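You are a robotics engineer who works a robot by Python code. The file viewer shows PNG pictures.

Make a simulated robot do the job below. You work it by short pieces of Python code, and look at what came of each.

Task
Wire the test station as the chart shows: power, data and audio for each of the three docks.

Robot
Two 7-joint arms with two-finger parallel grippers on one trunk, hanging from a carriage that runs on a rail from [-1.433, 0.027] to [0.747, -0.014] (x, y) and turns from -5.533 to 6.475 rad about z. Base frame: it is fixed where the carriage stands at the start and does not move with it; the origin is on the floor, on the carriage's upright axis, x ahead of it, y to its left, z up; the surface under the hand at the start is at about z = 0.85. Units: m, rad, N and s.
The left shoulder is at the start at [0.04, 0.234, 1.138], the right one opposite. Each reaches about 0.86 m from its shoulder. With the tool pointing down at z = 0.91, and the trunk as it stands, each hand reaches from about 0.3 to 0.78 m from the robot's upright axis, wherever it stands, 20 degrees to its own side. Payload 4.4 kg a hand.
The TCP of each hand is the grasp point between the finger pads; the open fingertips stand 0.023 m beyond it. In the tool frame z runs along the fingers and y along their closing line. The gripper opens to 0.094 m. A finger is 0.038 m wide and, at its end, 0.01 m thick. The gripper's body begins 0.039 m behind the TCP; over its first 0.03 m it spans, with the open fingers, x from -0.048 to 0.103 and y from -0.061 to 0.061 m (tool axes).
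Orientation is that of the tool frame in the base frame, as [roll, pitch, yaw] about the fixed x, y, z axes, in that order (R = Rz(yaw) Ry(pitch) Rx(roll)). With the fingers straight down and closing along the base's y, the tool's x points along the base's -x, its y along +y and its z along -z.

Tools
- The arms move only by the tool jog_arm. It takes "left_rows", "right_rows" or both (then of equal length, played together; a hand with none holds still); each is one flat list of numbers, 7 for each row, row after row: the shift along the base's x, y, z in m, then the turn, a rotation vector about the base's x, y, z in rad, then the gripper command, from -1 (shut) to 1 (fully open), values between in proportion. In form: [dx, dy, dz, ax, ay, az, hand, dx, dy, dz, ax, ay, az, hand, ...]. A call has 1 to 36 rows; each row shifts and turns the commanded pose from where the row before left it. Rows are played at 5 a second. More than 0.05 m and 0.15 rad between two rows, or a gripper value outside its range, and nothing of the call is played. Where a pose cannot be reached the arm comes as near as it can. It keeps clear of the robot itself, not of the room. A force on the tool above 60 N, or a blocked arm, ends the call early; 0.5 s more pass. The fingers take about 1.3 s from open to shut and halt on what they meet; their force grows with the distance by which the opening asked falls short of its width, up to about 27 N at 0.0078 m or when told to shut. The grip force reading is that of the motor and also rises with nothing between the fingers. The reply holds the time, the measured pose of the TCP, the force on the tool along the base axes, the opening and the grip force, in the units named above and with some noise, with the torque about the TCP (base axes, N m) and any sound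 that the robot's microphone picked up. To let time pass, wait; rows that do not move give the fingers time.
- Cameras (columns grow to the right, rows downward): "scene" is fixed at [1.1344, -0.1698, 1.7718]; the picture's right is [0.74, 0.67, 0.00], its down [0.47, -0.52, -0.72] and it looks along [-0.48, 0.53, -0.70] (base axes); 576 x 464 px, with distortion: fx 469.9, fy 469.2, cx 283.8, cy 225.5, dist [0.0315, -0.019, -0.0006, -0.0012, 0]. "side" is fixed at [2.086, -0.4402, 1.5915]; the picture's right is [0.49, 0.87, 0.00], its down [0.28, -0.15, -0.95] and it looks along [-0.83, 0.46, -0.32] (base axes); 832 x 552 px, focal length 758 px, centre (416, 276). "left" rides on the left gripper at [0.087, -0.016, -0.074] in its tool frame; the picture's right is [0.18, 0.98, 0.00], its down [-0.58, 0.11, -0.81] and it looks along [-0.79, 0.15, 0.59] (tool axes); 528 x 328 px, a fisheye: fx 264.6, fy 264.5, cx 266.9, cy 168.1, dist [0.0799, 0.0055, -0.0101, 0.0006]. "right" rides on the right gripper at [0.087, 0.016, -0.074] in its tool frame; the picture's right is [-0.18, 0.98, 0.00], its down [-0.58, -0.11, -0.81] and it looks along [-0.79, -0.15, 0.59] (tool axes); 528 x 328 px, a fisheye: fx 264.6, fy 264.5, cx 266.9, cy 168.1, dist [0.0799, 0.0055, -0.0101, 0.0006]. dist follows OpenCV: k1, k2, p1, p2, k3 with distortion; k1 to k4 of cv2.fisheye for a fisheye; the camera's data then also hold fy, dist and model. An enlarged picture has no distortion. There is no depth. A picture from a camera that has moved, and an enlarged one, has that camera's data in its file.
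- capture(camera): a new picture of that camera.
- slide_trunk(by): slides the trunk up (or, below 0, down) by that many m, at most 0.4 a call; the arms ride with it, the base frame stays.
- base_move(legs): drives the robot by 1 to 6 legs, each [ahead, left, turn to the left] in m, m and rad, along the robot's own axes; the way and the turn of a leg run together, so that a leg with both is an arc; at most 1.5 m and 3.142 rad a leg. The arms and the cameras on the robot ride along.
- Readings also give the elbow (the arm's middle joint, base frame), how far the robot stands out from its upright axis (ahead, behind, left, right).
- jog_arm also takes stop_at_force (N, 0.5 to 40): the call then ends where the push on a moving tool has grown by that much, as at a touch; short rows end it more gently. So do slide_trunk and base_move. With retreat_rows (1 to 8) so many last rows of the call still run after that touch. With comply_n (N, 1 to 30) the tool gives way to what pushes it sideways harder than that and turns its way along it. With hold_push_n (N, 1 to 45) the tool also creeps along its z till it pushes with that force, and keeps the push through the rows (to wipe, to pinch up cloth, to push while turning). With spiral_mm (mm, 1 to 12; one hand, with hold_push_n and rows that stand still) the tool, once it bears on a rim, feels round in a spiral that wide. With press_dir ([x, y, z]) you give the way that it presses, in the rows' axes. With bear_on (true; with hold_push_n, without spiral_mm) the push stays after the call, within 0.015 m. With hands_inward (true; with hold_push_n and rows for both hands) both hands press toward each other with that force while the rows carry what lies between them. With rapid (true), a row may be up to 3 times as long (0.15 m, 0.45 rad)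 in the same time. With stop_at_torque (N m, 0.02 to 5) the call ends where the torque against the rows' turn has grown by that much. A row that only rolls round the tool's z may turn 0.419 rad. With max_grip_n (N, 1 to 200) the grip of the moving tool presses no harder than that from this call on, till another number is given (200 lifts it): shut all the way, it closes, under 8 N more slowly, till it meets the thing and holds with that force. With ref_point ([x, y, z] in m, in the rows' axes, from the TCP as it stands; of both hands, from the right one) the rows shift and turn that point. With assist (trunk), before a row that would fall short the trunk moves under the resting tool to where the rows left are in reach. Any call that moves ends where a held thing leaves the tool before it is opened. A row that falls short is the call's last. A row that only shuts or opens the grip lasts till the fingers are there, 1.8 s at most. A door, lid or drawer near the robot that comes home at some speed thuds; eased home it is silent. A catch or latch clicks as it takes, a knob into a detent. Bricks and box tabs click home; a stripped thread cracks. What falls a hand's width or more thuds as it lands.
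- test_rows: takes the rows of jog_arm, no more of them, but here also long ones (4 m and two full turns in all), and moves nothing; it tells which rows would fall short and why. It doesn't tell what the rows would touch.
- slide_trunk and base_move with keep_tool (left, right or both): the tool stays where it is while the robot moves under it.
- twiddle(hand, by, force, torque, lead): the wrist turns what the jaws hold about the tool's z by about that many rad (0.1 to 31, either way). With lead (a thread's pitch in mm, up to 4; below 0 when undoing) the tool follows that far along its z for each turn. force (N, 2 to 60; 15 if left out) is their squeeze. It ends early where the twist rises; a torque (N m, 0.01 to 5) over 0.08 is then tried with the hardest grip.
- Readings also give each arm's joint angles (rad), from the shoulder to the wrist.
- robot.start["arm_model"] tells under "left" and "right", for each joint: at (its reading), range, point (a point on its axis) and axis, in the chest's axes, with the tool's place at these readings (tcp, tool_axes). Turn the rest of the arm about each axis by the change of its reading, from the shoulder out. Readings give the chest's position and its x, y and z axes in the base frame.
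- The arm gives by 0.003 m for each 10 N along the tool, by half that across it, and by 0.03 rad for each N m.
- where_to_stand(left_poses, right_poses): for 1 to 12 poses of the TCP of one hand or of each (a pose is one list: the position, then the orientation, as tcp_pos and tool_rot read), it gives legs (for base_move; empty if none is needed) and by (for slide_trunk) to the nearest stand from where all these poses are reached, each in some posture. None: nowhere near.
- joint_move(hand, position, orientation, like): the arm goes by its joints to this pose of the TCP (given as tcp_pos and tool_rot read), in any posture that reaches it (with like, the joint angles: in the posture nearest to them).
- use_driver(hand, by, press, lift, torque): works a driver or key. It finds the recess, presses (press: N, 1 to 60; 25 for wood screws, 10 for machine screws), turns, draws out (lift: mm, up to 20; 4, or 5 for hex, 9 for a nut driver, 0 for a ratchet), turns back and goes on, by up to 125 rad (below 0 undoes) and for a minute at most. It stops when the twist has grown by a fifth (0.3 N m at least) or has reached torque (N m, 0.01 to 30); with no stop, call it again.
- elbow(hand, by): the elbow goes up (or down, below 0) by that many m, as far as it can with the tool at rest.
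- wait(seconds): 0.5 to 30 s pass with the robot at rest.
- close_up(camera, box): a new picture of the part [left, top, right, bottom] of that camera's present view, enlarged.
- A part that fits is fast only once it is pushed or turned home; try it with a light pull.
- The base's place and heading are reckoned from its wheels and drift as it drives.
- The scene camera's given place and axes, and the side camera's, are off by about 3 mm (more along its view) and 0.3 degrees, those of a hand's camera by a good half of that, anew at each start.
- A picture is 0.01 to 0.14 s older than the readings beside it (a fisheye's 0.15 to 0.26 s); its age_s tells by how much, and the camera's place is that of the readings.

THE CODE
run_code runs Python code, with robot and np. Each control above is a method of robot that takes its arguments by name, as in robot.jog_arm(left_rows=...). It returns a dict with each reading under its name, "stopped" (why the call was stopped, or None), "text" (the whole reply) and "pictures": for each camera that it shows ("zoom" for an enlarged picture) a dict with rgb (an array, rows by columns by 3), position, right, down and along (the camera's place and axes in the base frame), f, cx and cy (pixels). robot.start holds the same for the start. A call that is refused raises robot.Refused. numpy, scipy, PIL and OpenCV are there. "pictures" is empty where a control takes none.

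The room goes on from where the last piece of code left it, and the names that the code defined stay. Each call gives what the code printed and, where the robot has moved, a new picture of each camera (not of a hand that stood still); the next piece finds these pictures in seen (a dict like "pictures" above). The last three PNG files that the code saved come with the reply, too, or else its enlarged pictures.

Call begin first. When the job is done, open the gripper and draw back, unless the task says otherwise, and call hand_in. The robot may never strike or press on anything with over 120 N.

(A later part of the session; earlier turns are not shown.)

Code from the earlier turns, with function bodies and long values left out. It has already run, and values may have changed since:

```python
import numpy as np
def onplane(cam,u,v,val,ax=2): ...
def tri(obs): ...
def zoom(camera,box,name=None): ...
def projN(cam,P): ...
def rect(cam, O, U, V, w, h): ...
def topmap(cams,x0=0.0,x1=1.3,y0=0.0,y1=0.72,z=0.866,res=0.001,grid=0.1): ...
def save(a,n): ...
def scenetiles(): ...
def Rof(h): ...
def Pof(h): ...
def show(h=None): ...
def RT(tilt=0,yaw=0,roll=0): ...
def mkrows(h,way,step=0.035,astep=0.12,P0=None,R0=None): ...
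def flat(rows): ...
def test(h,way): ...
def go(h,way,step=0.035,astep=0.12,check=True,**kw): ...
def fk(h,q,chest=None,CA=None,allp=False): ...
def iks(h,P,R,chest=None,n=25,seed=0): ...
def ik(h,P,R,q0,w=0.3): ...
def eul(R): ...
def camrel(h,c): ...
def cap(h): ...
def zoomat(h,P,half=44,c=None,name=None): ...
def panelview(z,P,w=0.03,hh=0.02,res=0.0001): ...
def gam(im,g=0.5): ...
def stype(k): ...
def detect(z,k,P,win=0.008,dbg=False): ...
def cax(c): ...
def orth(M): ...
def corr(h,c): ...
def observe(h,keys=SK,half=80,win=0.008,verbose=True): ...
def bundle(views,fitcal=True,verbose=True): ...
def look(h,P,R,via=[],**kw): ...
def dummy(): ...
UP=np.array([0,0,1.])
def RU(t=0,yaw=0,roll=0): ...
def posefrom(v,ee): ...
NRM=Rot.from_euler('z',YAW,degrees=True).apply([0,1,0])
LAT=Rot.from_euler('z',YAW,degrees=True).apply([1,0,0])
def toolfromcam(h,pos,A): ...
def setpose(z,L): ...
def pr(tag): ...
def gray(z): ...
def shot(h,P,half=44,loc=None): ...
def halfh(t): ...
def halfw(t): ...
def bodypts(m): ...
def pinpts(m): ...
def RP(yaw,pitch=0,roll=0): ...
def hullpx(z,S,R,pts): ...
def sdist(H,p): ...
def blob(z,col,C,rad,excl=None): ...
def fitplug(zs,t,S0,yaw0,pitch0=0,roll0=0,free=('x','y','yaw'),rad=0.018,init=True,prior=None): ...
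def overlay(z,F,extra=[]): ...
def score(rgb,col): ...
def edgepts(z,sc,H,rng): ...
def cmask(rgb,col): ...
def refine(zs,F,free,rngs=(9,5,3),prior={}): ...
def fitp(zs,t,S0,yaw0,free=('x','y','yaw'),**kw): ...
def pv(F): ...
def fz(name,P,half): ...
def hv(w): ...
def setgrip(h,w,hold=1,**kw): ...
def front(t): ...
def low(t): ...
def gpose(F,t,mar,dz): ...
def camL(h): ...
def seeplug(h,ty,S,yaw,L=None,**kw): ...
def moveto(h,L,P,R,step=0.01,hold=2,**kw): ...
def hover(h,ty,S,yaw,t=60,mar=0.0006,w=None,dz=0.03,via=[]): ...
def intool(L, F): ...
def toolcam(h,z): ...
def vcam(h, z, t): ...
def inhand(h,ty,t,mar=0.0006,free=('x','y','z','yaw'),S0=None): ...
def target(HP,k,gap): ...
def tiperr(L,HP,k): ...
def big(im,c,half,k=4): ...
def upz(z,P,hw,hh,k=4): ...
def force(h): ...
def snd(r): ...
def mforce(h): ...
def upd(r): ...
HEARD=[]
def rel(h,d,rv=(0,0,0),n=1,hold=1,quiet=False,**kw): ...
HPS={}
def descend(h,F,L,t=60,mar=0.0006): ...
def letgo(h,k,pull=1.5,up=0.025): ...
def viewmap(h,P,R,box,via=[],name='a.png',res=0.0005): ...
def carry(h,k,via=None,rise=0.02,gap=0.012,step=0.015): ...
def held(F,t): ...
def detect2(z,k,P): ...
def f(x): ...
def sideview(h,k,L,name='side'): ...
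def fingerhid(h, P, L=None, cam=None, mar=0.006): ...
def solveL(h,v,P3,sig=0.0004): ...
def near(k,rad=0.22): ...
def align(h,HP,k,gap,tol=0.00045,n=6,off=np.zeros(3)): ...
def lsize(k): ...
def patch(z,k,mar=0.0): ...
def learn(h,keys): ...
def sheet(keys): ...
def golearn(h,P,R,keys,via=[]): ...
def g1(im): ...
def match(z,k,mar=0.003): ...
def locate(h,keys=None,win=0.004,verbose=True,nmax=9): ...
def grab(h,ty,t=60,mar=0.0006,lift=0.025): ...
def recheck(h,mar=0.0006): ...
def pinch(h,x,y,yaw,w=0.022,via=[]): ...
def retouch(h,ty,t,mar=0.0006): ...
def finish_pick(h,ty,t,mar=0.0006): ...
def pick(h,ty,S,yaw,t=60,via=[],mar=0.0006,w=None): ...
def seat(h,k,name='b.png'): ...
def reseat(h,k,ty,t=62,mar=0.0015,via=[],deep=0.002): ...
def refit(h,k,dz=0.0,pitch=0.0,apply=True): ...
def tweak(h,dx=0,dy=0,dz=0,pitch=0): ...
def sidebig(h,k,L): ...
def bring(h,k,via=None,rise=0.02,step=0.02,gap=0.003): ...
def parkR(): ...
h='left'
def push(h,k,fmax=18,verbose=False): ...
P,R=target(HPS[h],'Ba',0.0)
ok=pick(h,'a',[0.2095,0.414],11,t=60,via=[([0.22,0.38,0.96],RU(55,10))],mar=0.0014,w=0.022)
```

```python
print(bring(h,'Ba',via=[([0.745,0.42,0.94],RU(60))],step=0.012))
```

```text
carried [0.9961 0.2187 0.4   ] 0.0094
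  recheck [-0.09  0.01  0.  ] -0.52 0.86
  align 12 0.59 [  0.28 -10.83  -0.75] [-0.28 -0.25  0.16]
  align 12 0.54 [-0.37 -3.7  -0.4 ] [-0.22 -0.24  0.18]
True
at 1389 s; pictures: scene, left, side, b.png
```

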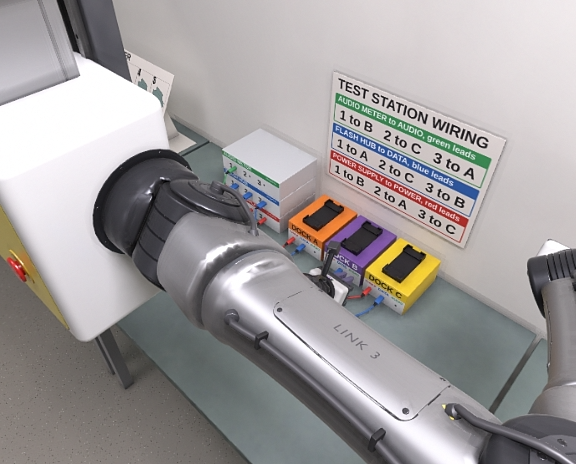

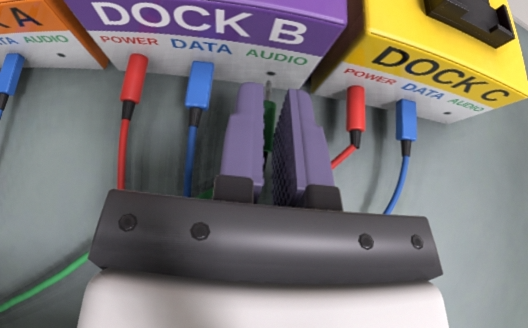

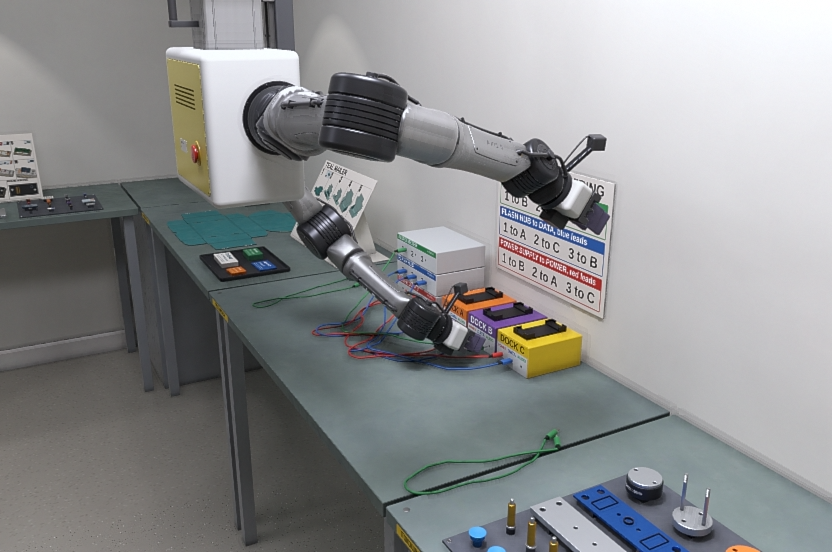

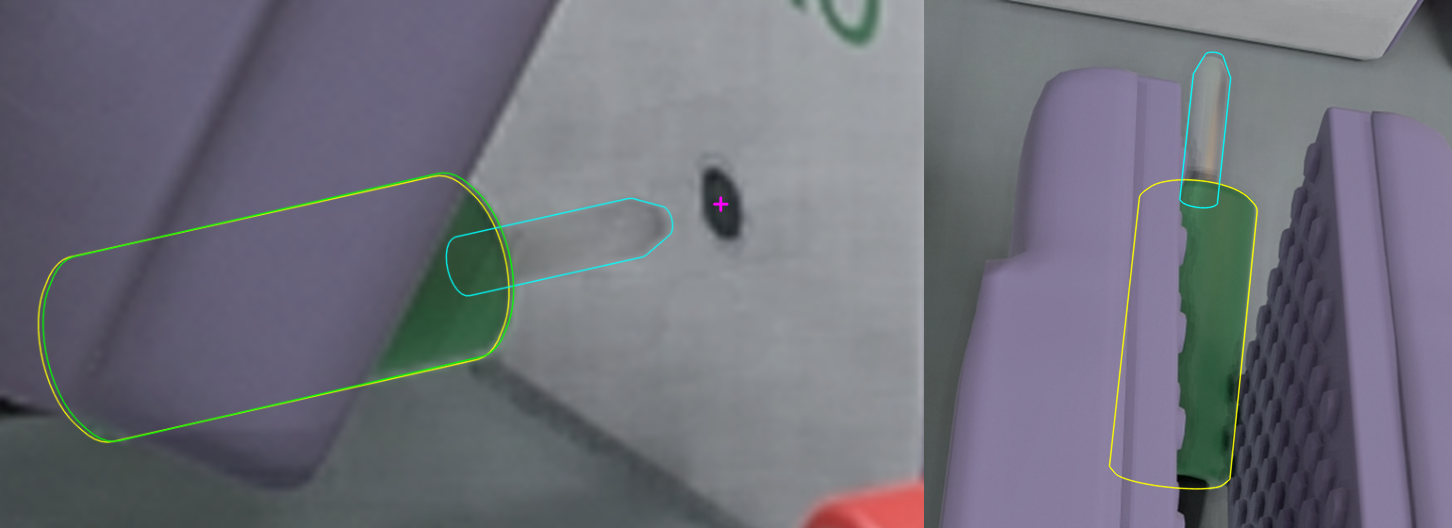

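```python
print(seat(h,'Ba'))
```

```text
push 5 [-0.4 -2.3  2. ] [ 0.36  4.36 -1.15] 9
  push 6 [-0.1 -4.4 -0.5] [ 0.35  5.52 -1.15] 9
  push 7 [-0.2 -4.5 -0.6] [ 0.35  5.66 -1.14] 9
  push 8 [ 0.4 -3.  -2.9] [0.21 8.07 0.07] 6
  push 9 [ 0.2 -4.5 -1.2] [0.22 8.45 0.09] 6
  push 10 [-0.5 -6.9 -0.2] [ 0.21  9.22 -0.02] 9
  push 11 [-0.1 -7.9  0.1] [ 0.22  9.54 -0.02] 9
  push 12 [-0.4 -9.6 -1.3] [ 0.23 10.04 -0.03] 9
  push 13 [ -0.3 -11.8   1.5] [ 0.29 10.67 -0.07] 9
  push 14 [-0.4 -9.3  0.3] [ 0.34 12.97 -0.38] 9
   >> ['heard: snap'] t 1411.8
  push 15 [ 0.  -9.1 -1. ] [ 0.35 14.64 -0.42] 9
  push 16 [  0.  -10.3  -0.4] [ 0.35 14.87 -0.43] 9
  push 17 [ -0.7 -13.8   0.9] [ 0.38 14.85 -0.51] 9
  pull [ 0.8639  2.4666 -0.99  ]
  seated Ba 11 x=758.11 y=505.12 z=872.65 yaw=-1.31 pitch=0.00 roll=0.00 r=5.45 L=26.00 inl 1.00 n 203 [-0.03  0.51  0.  ]
True
at 1424 s; pictures: scene, left, side, b.png
```

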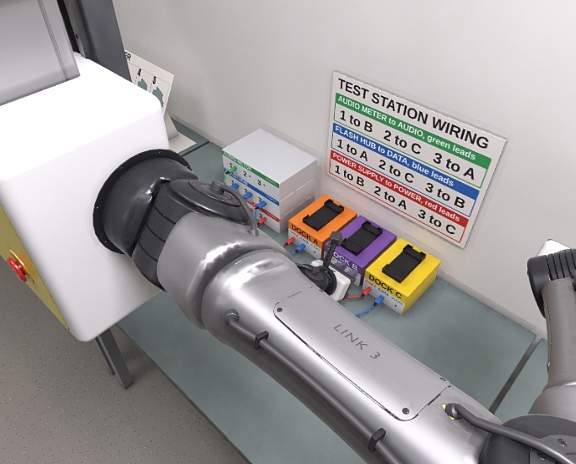

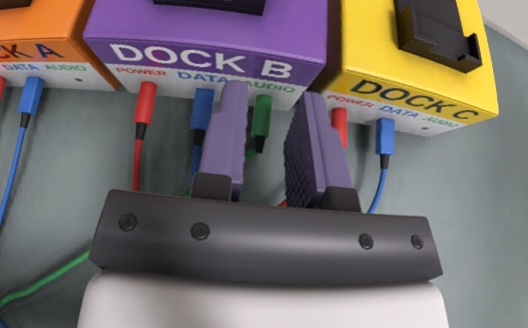

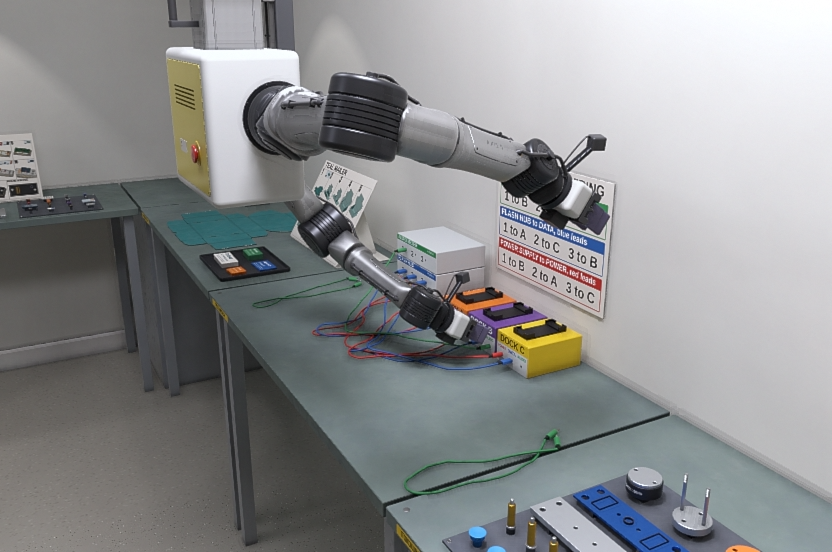

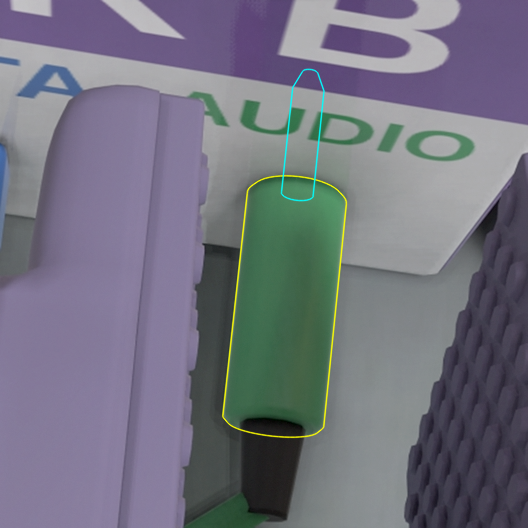

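```python
go(h,[(Pof(h)+[-0.005,-0.02,0.04],None),([0.66,0.42,1.0],RU(60)),([0.5,0.40,1.06],RU(60)),([0.3,0.38,1.07],RU(55))])
ok=pick(h,'a',[0.1735,0.4545],22,t=60,via=[([0.20,0.40,0.98],RU(58,15))],mar=0.0014,w=0.024);print(ok)
if ok:
    print(bring(h,'a3',via=[([0.20,0.40,0.97],RU(60,10)),([0.28,0.40,1.07],RU(60)),([0.42,0.41,1.07],RU(60))],rise=0.02))
```

```text
x=173.06 y=452.30 z=855.45 yaw=23.27 pitch=0.00 roll=0.00 r=5.45 L=26.00 inl 0.84 n 154
  low x=174.01 y=452.38 z=855.45 yaw=23.30 pitch=0.00 roll=0.00 r=5.45 L=26.00 inl 0.91 n 239 [ -0.98  29.72 -25.17] 0.04
  low x=172.94 y=452.18 z=855.45 yaw=23.23 pitch=0.00 roll=0.00 r=5.45 L=26.00 inl 0.97 n 238 [  1.12  30.61 -26.31] 0.04
  low x=174.15 y=451.88 z=855.45 yaw=23.24 pitch=0.00 roll=0.00 r=5.45 L=26.00 inl 0.96 n 237 [ -0.2   30.64 -26.43] 0.08
  touch True corner over table -0.4 mm F [-0.0038  0.2    -0.1   ] x=-0.28 y=31.56 z=-22.50 yaw=0.04 pitch=0.00 roll=0.00 r=5.45 L=26.00 inl 0.93 n 242
  final x=-0.27 y=31.57 z=-22.50 yaw=0.04 pitch=0.00 roll=0.00 r=5.45 L=26.00 inl 0.93 n 242 zc -0.4
  grip 0.0098 27.1 [-0.4849 -0.8092  0.5   ]
  closed x=0.18 y=31.44 z=-22.50 yaw=-0.08 pitch=0.00 roll=0.00 r=5.45 L=26.00 inl 0.92 n 127
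  lifted x=0.16 y=31.44 z=-22.50 yaw=-0.05 pitch=0.00 roll=0.00 r=5.45 L=26.00 inl 0.94 n 126 [-0.7018  0.0868  0.7   ]
True
  carried [ 0.2924  0.4056 -0.2   ] 0.0098
  recheck [0.02 0.01 0.  ] -0.12 0.93
  align 10 0.47 [ -0.79 -12.48   0.09] [-0.3   0.03 -0.05]
  align 10 0.59 [-0.45 -2.97  0.49] [-0.34  0.02 -0.04]
  align 10 0.42 [ 0.41 -2.57  0.27] [-0.37  0.01 -0.03]
True
at 1460 s; pictures: scene, left, side, a.png, b.png
```

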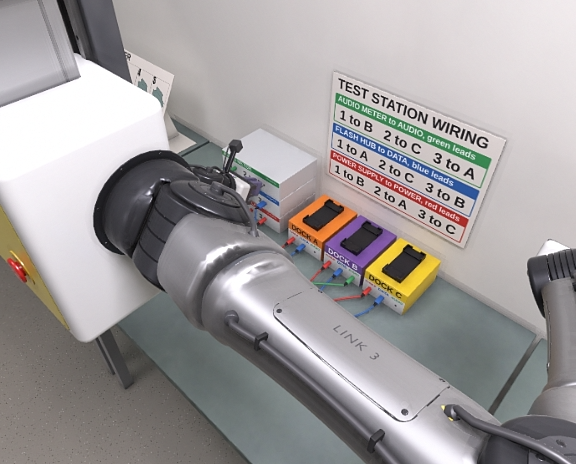

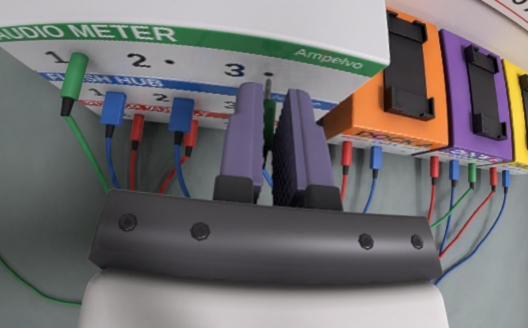

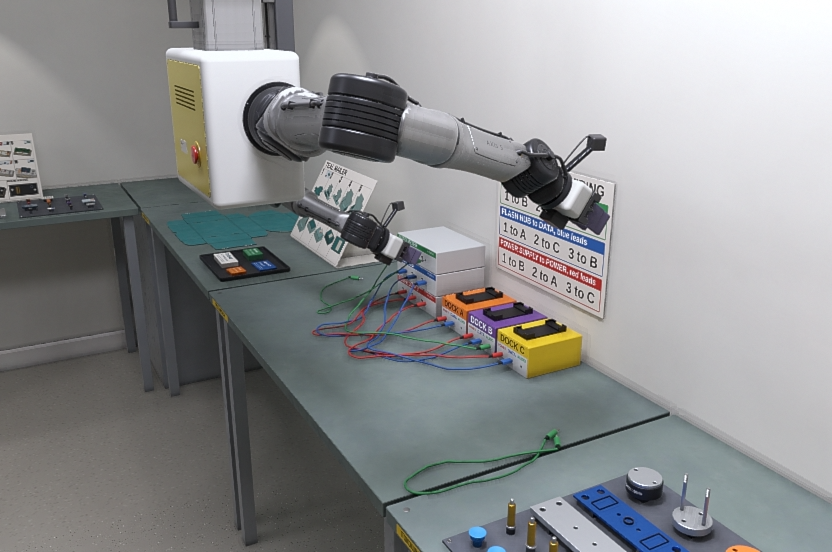

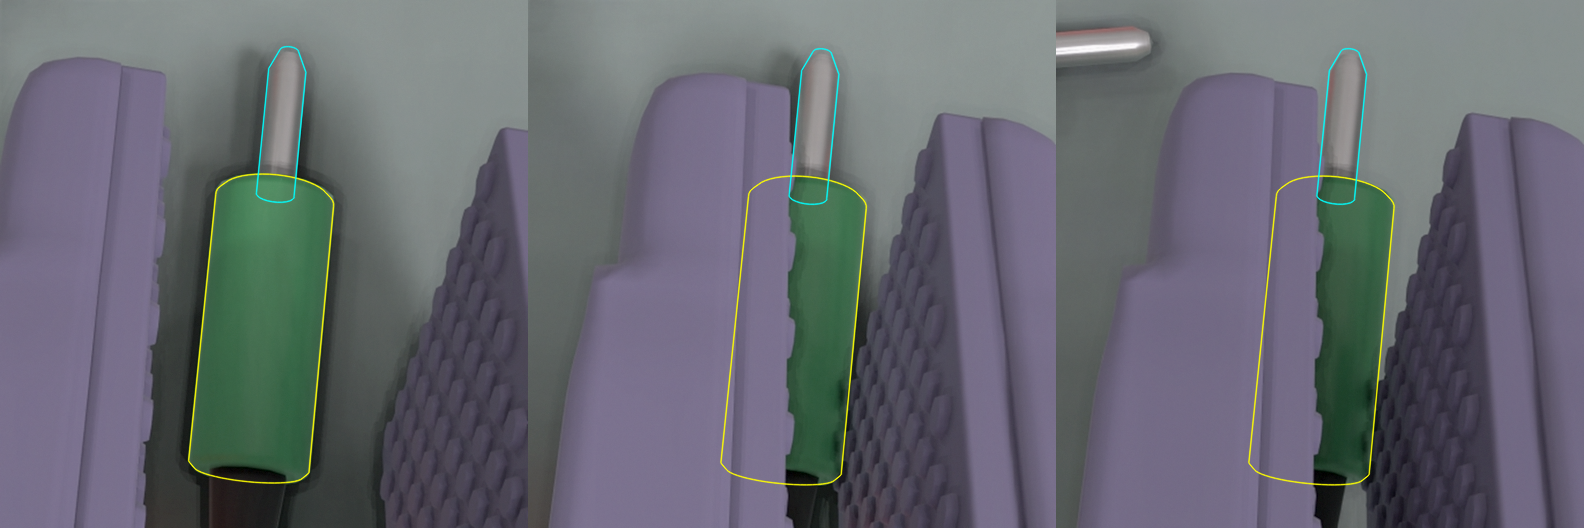

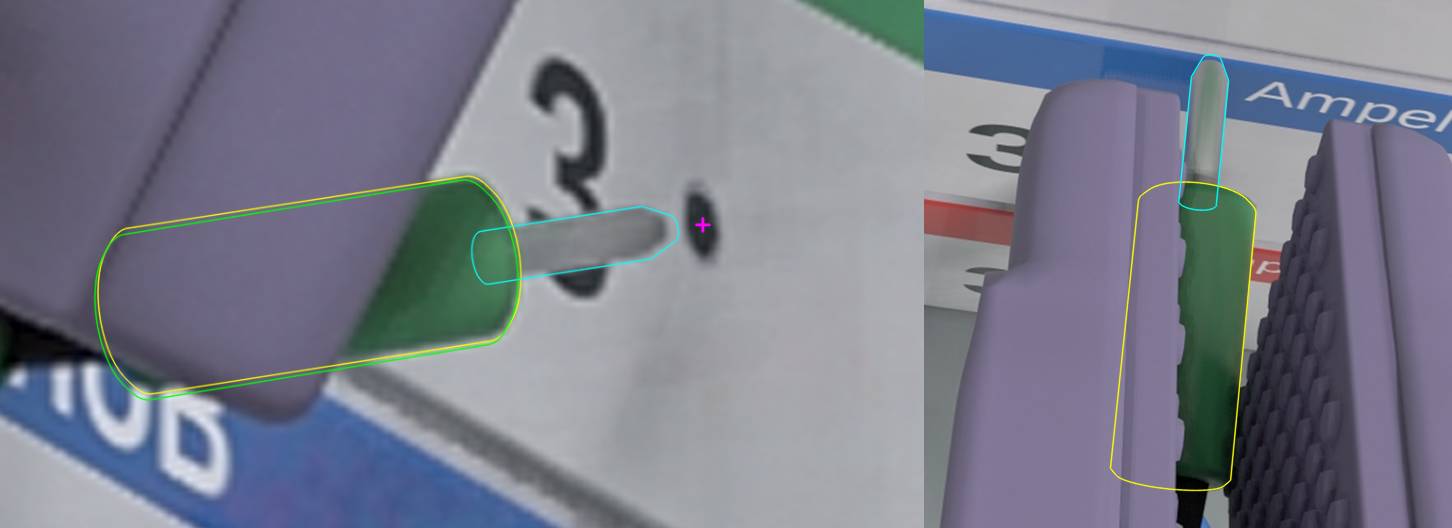

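```python
tweak(h,0,-0.0002,0.0002)
print(seat(h,'a3'))
```

```text
push 5 [ 0.3 -3.2  0.5] [-0.11  4.42 -0.11] 8
  push 6 [-0.7 -3.2  0.5] [-0.08  6.52 -0.21] 8
  push 7 [ 0.2 -3.   0.2] [-0.08  7.16 -0.16] 8
  push 8 [-0.9 -4.9  0.8] [-0.06  8.2  -0.21] 8
  push 9 [-2.2 -6.1  1.5] [ 0.05  8.59 -0.33] 8
  push 10 [-1.  -8.2  0.8] [ 0.11  9.25 -0.54] 8
  push 11 [ -1.  -10.1   1.7] [ 0.11  9.98 -1.3 ] 8
  push 12 [ -1.2 -10.4  -0.1] [ 0.12 10.   -1.28] 8
  push 13 [ -0.6 -12.   -1.8] [ 0.22 10.45 -1.04] 8
   >> ['heard: snap'] t 1480.6
  push 14 [-0.1 -9.3 -2.8] [ 0.03 14.07  0.09] 7
  push 15 [ -0.7 -10.1  -0.5] [ 0.04 14.48  0.09] 8
  push 16 [ -0.1 -14.5   1.3] [-0.01 14.61 -0.32] 7
  pull [ 0.6109  2.6219 -2.04  ]
  seated a3 8 x=452.27 y=511.00 z=996.01 yaw=-1.03 pitch=0.00 roll=0.00 r=5.45 L=26.00 inl 0.95 n 194 [-0.12  0.51  0.  ]
True
at 1493 s; pictures: scene, left, side, b.png
```

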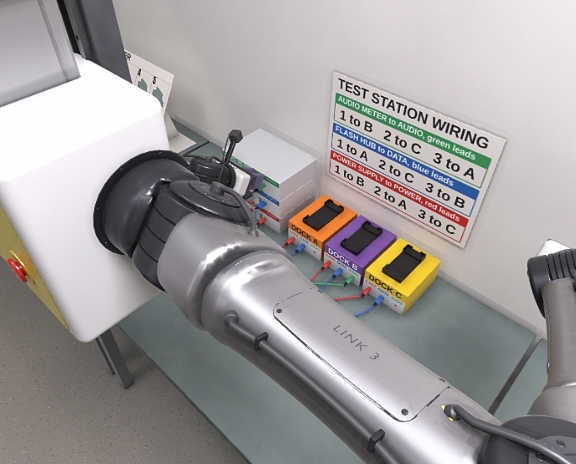

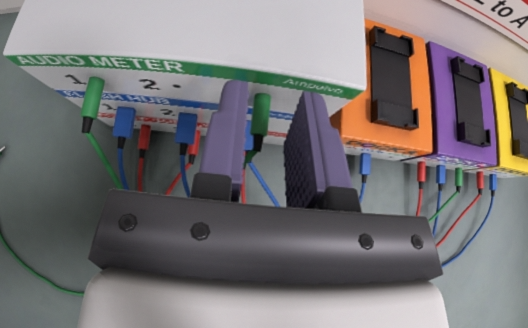

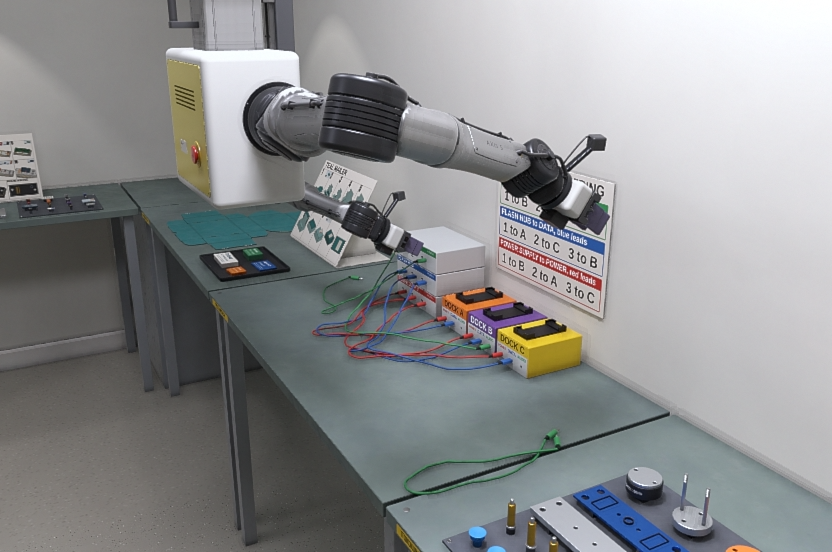

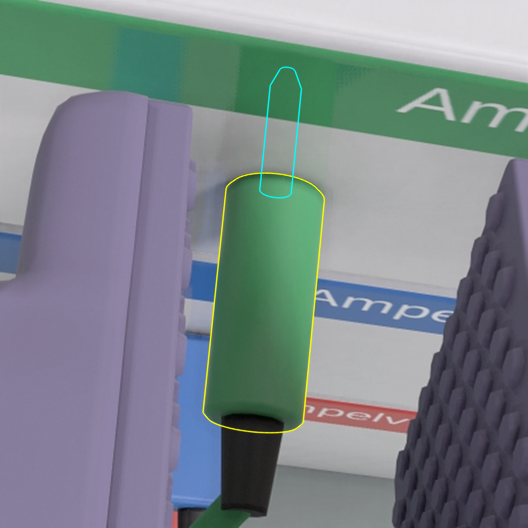

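```python
im=viewmap('left',np.array([0.16,0.40,1.02]),RU(35),(-0.10,0.40,0.20,0.54),via=[(Pof(h)+[0,-0.04,0.04],None),([0.3,0.40,1.08],RU(50))],res=0.0005)
```

```text
at 1496 s; pictures: scene, left, side, a.png
```

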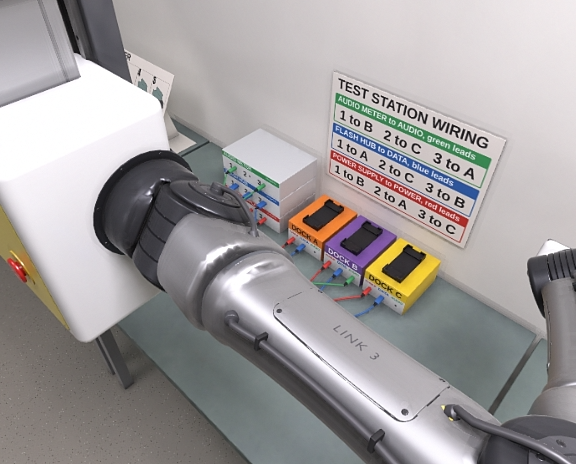

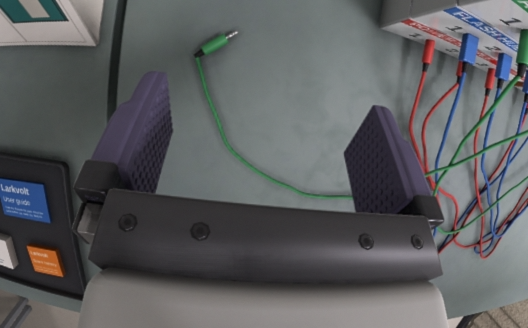

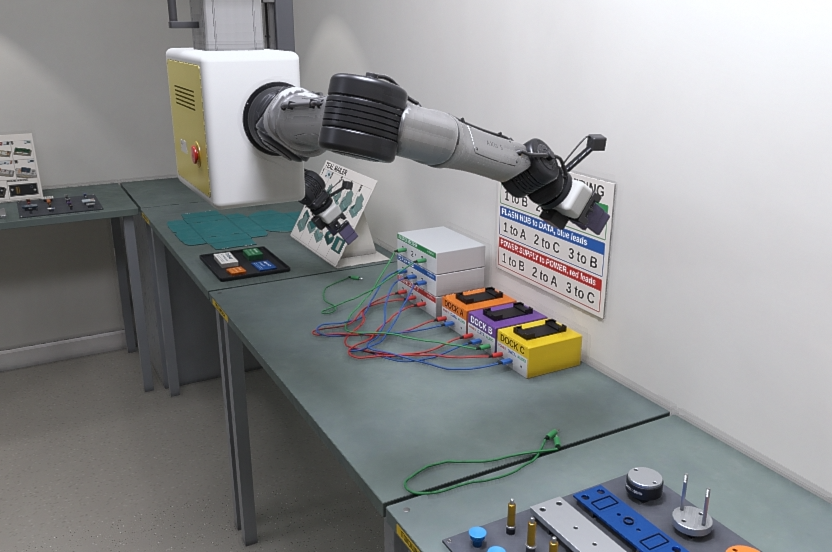

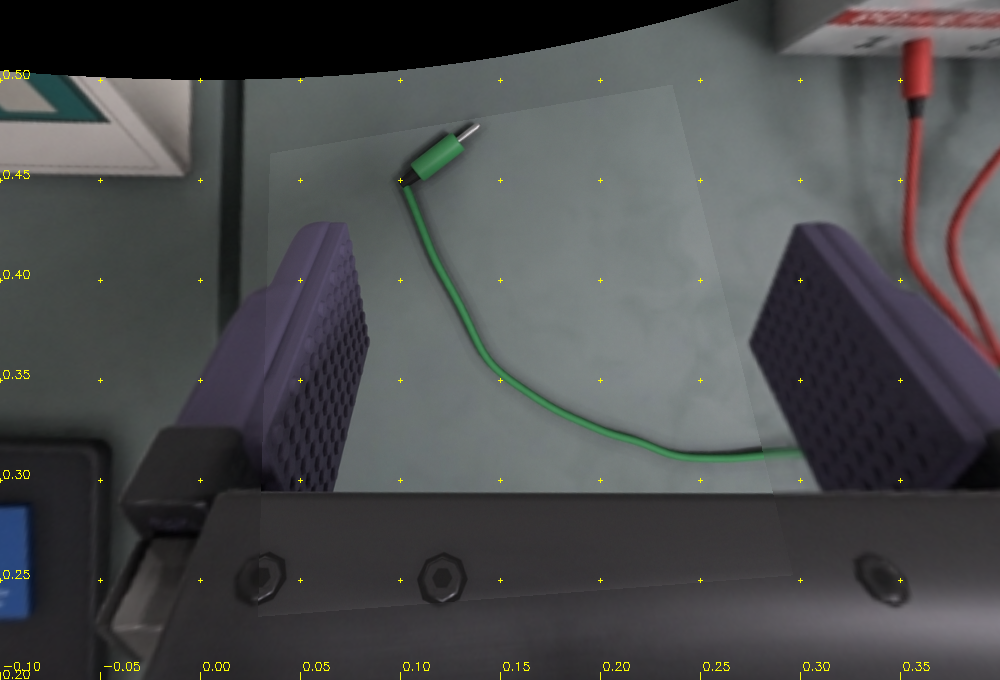

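```python
ok=pinch(h,0.1205,0.403,23,w=0.020,via=[([0.13,0.39,0.96],RU(10,20))]);print(ok)
if ok:
    P0=Pof(h)
    go(h,[(P0+[0,0,0.004],None),(P0+[0.025,-0.04,0.004],RU(0,12)),(P0+[0.03,-0.085,0.004],RU(0,0)),(P0+[0.03,-0.087,0.002],RU(0,0))],step=0.008,stop_at_force=4)
    setgrip(h,0.018,hold=1);upd(robot.wait(seconds=0.5));rel(h,[0,0,0.05],n=4)
im=viewmap('left',np.array([0.16,0.36,0.99]),RU(35),(0.0,0.40,0.20,0.48),res=0.0004)
```

```text
touch True -0.5 [0.122  0.4029 0.8729]
width 0.003
True
at 1515 s; pictures: scene, left, side, a.png
```

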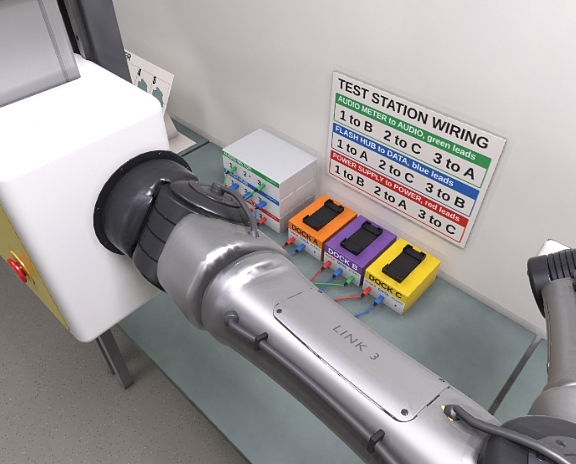

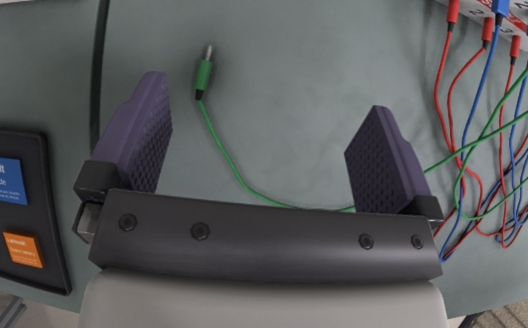

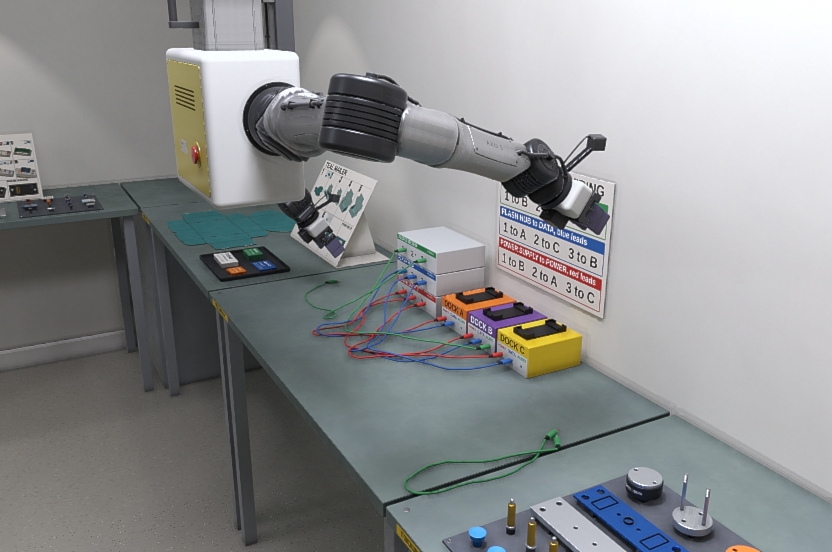

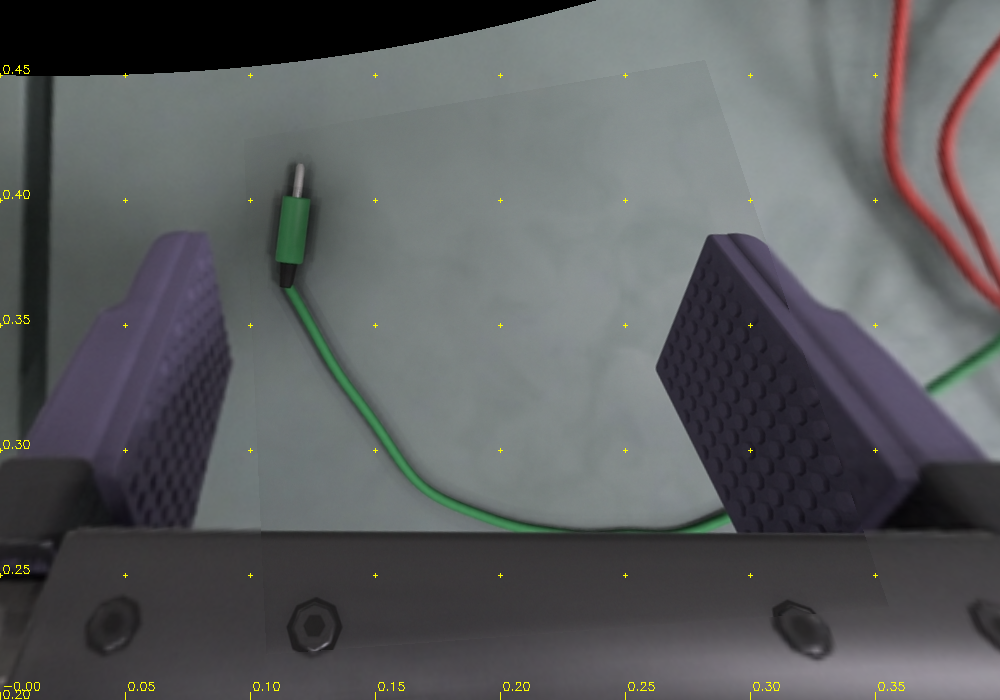

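```python
ok=pick(h,'a',[0.1185,0.4005],-6,t=60,via=[([0.13,0.37,0.96],RU(55,-5))],mar=0.0014);print(ok)
if ok:
    go(h,[([0.16,0.37,0.98],RU(60,0)),([0.28,0.39,1.07],RU(60)),([0.45,0.39,1.07],RU(60)),([0.62,0.40,1.05],RU(60)),([0.66,0.42,1.0],RU(60))],step=0.02,stop_at_force=3)
    upd(robot.wait(seconds=0.6));print(force(h))
    save(fz('side',np.array([0.5,0.32,0.90]),100)['rgb'],'b.png')
```

```text
x=116.75 y=399.38 z=855.45 yaw=-6.93 pitch=0.00 roll=0.00 r=5.45 L=26.00 inl 0.81 n 191
  low x=118.03 y=400.35 z=855.45 yaw=-6.80 pitch=0.00 roll=0.00 r=5.45 L=26.00 inl 0.95 n 236 [  0.28  29.67 -27.03] 0.03
  low x=117.47 y=400.40 z=855.45 yaw=-6.96 pitch=0.00 roll=0.00 r=5.45 L=26.00 inl 0.91 n 236 [  0.49  31.48 -26.61] -0.02
  touch True corner over table -0.4 mm F [0.1962 0.2037 0.1   ] x=0.08 y=30.95 z=-22.50 yaw=-0.02 pitch=0.00 roll=0.00 r=5.45 L=26.00 inl 0.92 n 242
  final x=0.08 y=30.95 z=-22.50 yaw=-0.01 pitch=0.00 roll=0.00 r=5.45 L=26.00 inl 0.93 n 242 zc -0.4
  grip 0.0095 27.4 [-0.5037  0.1906 -0.7   ]
  closed x=0.53 y=31.06 z=-22.50 yaw=-0.85 pitch=0.00 roll=0.00 r=5.45 L=26.00 inl 0.86 n 128
  lifted x=0.51 y=31.07 z=-22.50 yaw=-1.00 pitch=0.00 roll=0.00 r=5.45 L=26.00 inl 0.93 n 74 [-0.798 -0.115  0.4  ]
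True
[ 0.1056 -0.2981  0.5   ]
at 1554 s; pictures: scene, left, side, a.png, b.png
```

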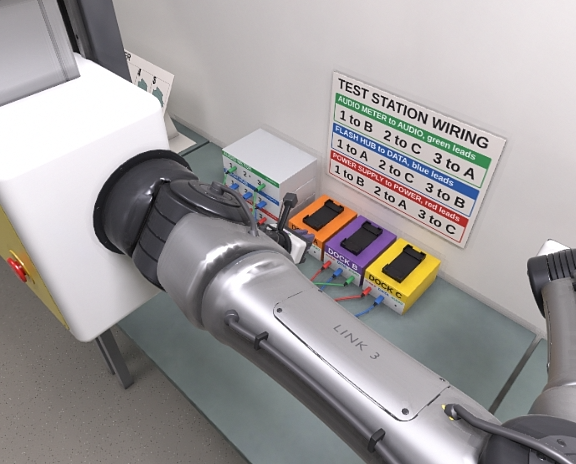

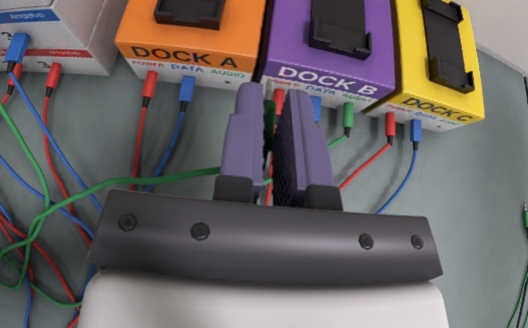

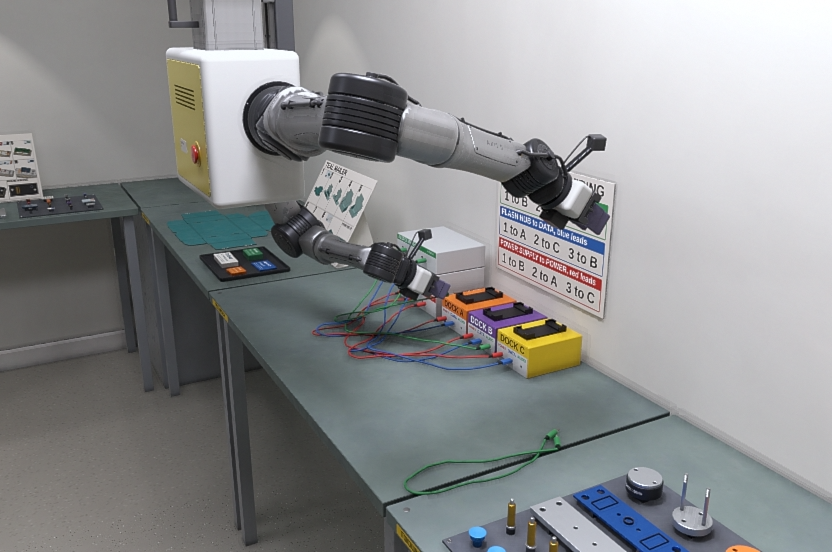

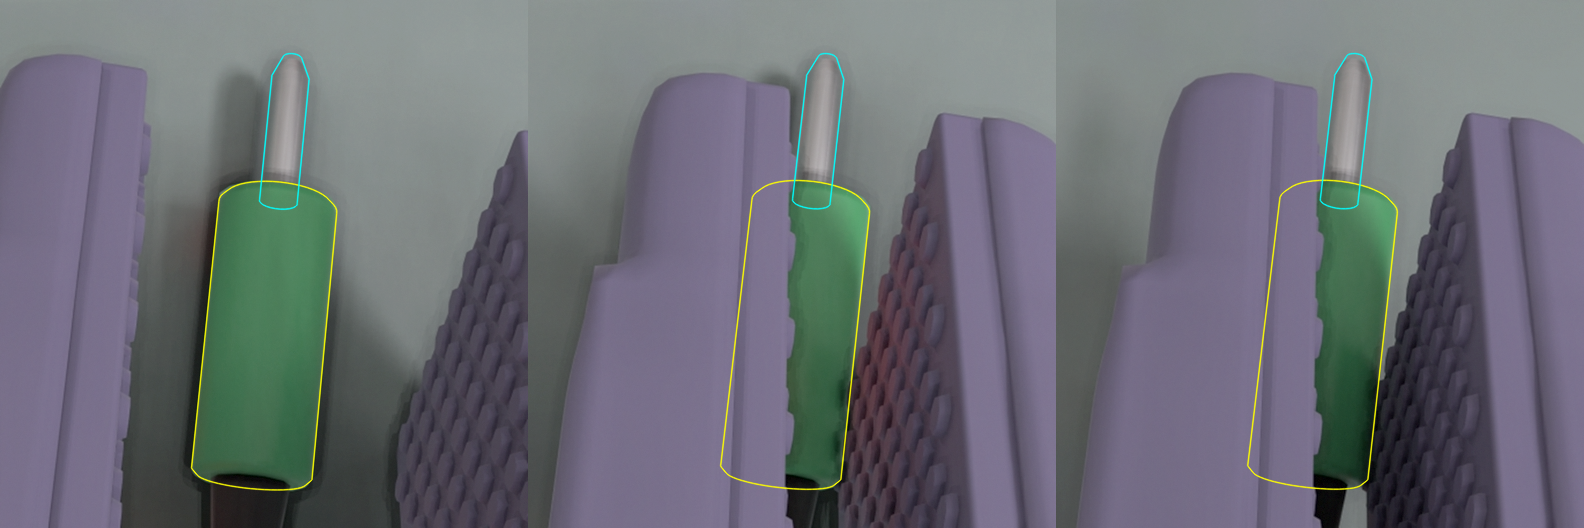

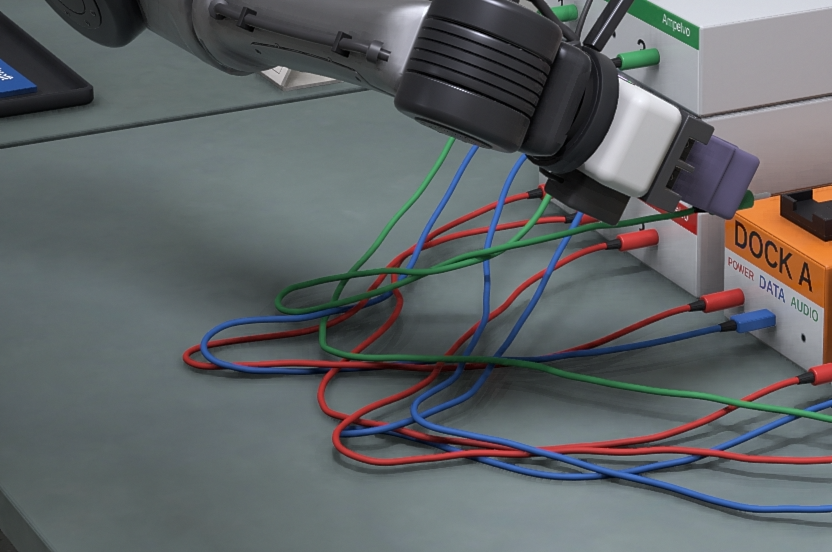

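```python
print(bring(h,'Aa',via=[([0.645,0.43,0.95],RU(60))],step=0.012))
```

```text
carried [ 0.3924  0.4074 -0.1   ] 0.0095
  recheck [-0.14  0.02  0.  ] -0.45 0.89
  align 11 0.34 [ -0.13 -12.37   1.27] [ 0.26  0.14 -0.33]
  align 12 0.47 [-1.29 -3.04 -0.96] [ 0.18  0.14 -0.34]
  align 12 0.45 [-0.23 -2.77  0.11] [ 0.15  0.12 -0.35]
True
at 1562 s; pictures: scene, left, side, b.png
```

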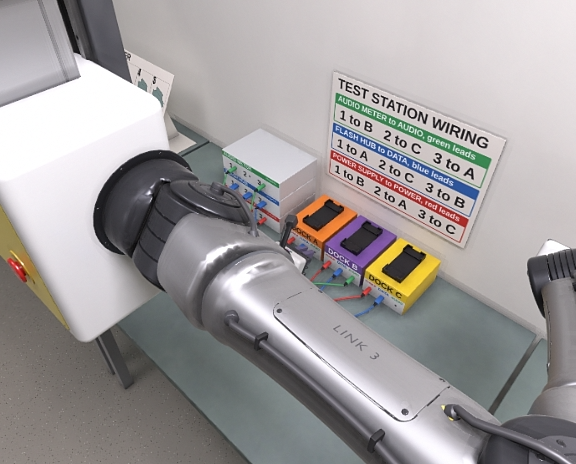

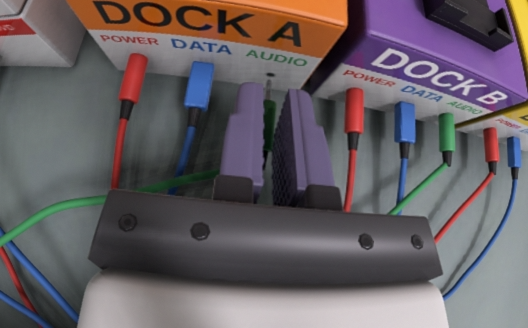

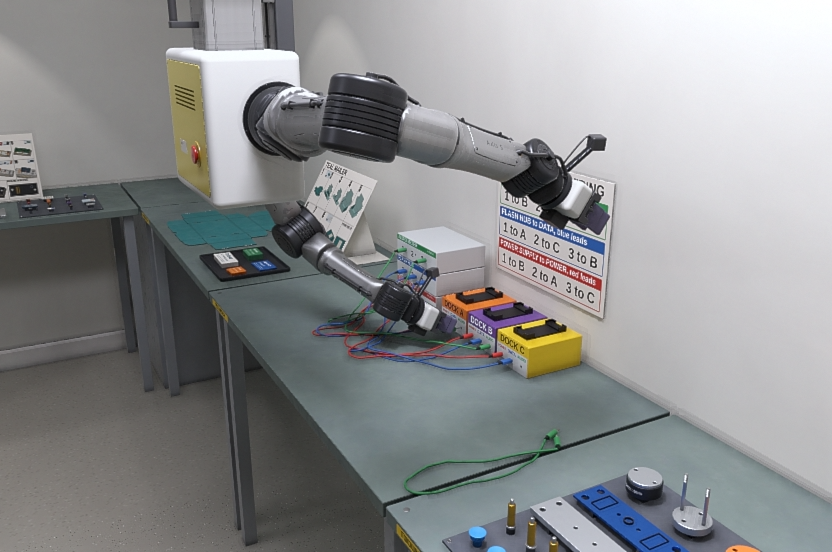

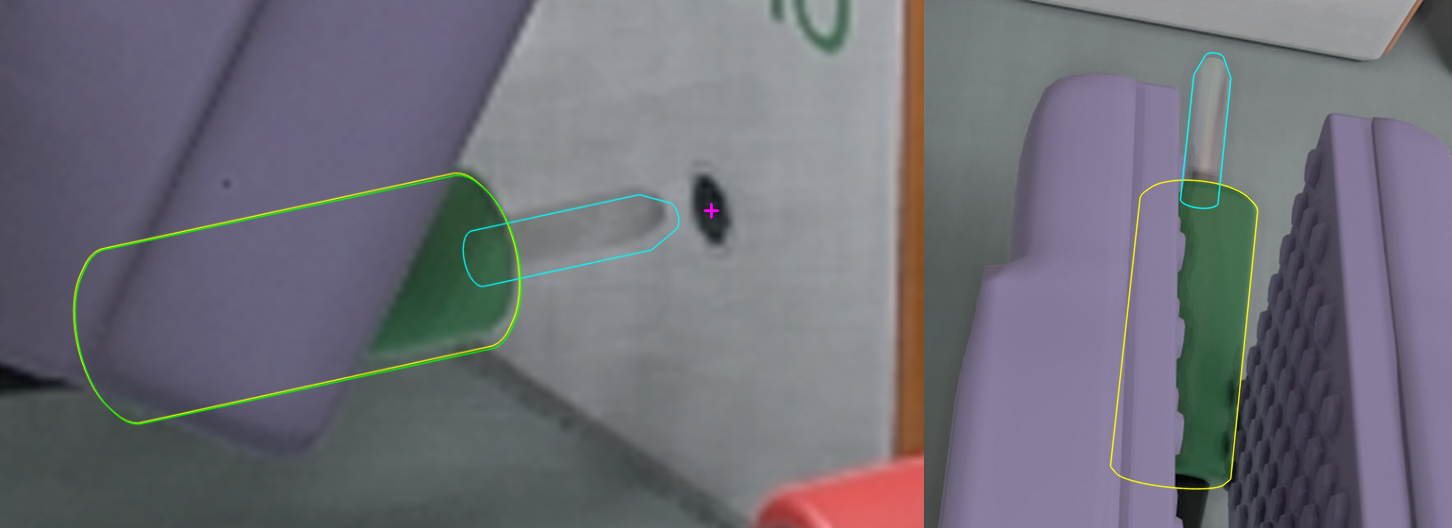

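```python
tweak(h,-0.0001,-0.0003,0.00055)
L,d=align(h,HPS[h],'Aa',0.003);save(sidebig(h,'Aa',L),'a.png')
print(seat(h,'Aa'))
```

```text
align 12 0.45 [-0.33 -3.08  0.66] [ 0.15  0.12 -0.35]
  align 12 0.48 [-0.74 -2.8  -0.35] [ 0.19  0.14 -0.3 ]
  align 12 0.61 [ 0.22 -3.71  0.69] [ 0.23  0.13 -0.33]
  align 11 0.52 [-0.15 -3.48 -0.44] [ 0.28  0.14 -0.31]
  push 3 [-0.3 -2.3  0.7] [ 0.08  1.87 -0.84] 9
  push 5 [ 0.3 -2.9  0.9] [0.16 4.4  0.06] 9
  push 6 [ 0.4 -3.7  1.4] [0.16 4.79 0.06] 9
  push 7 [ 0.  -2.8  0.4] [0.17 7.32 0.13] 9
  push 8 [-0.9 -4.5  0.9] [0.2  8.04 0.08] 9
  push 9 [-0.3 -5.7  1.2] [0.2  8.56 0.07] 9
  push 10 [-1.4 -7.5  2.1] [ 0.29  9.15 -0.05] 8
  push 11 [-0.2 -8.8  0.4] [ 0.27  9.4  -0.12] 9
  push 12 [ -1.3 -10.2   1.8] [ 0.44 10.11 -0.68] 9
  push 13 [ -1.1 -12.    1.6] [ 0.52 10.55 -0.87] 8
   >> ['heard: snap'] t 1585.3
  push 14 [-0.5 -8.6 -0.7] [ 0.46 13.63 -0.81] 9
  push 15 [ -1.5 -10.7   0.1] [ 0.44 14.52 -0.77] 9
  push 16 [ -1.1 -11.   -2.1] [ 0.45 14.53 -0.82] 9
  push 17 [ -1.9 -13.4   0.2] [ 0.34 14.63 -0.29] 9
  pull [ 0.7665  2.3248 -1.48  ]
  seated Aa 12 x=633.72 y=507.49 z=872.54 yaw=-1.02 pitch=0.00 roll=0.00 r=5.45 L=26.00 inl 1.00 n 201 [-0.03  0.53  0.  ]
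True
at 1599 s; pictures: scene, left, side, a.png, b.png
```

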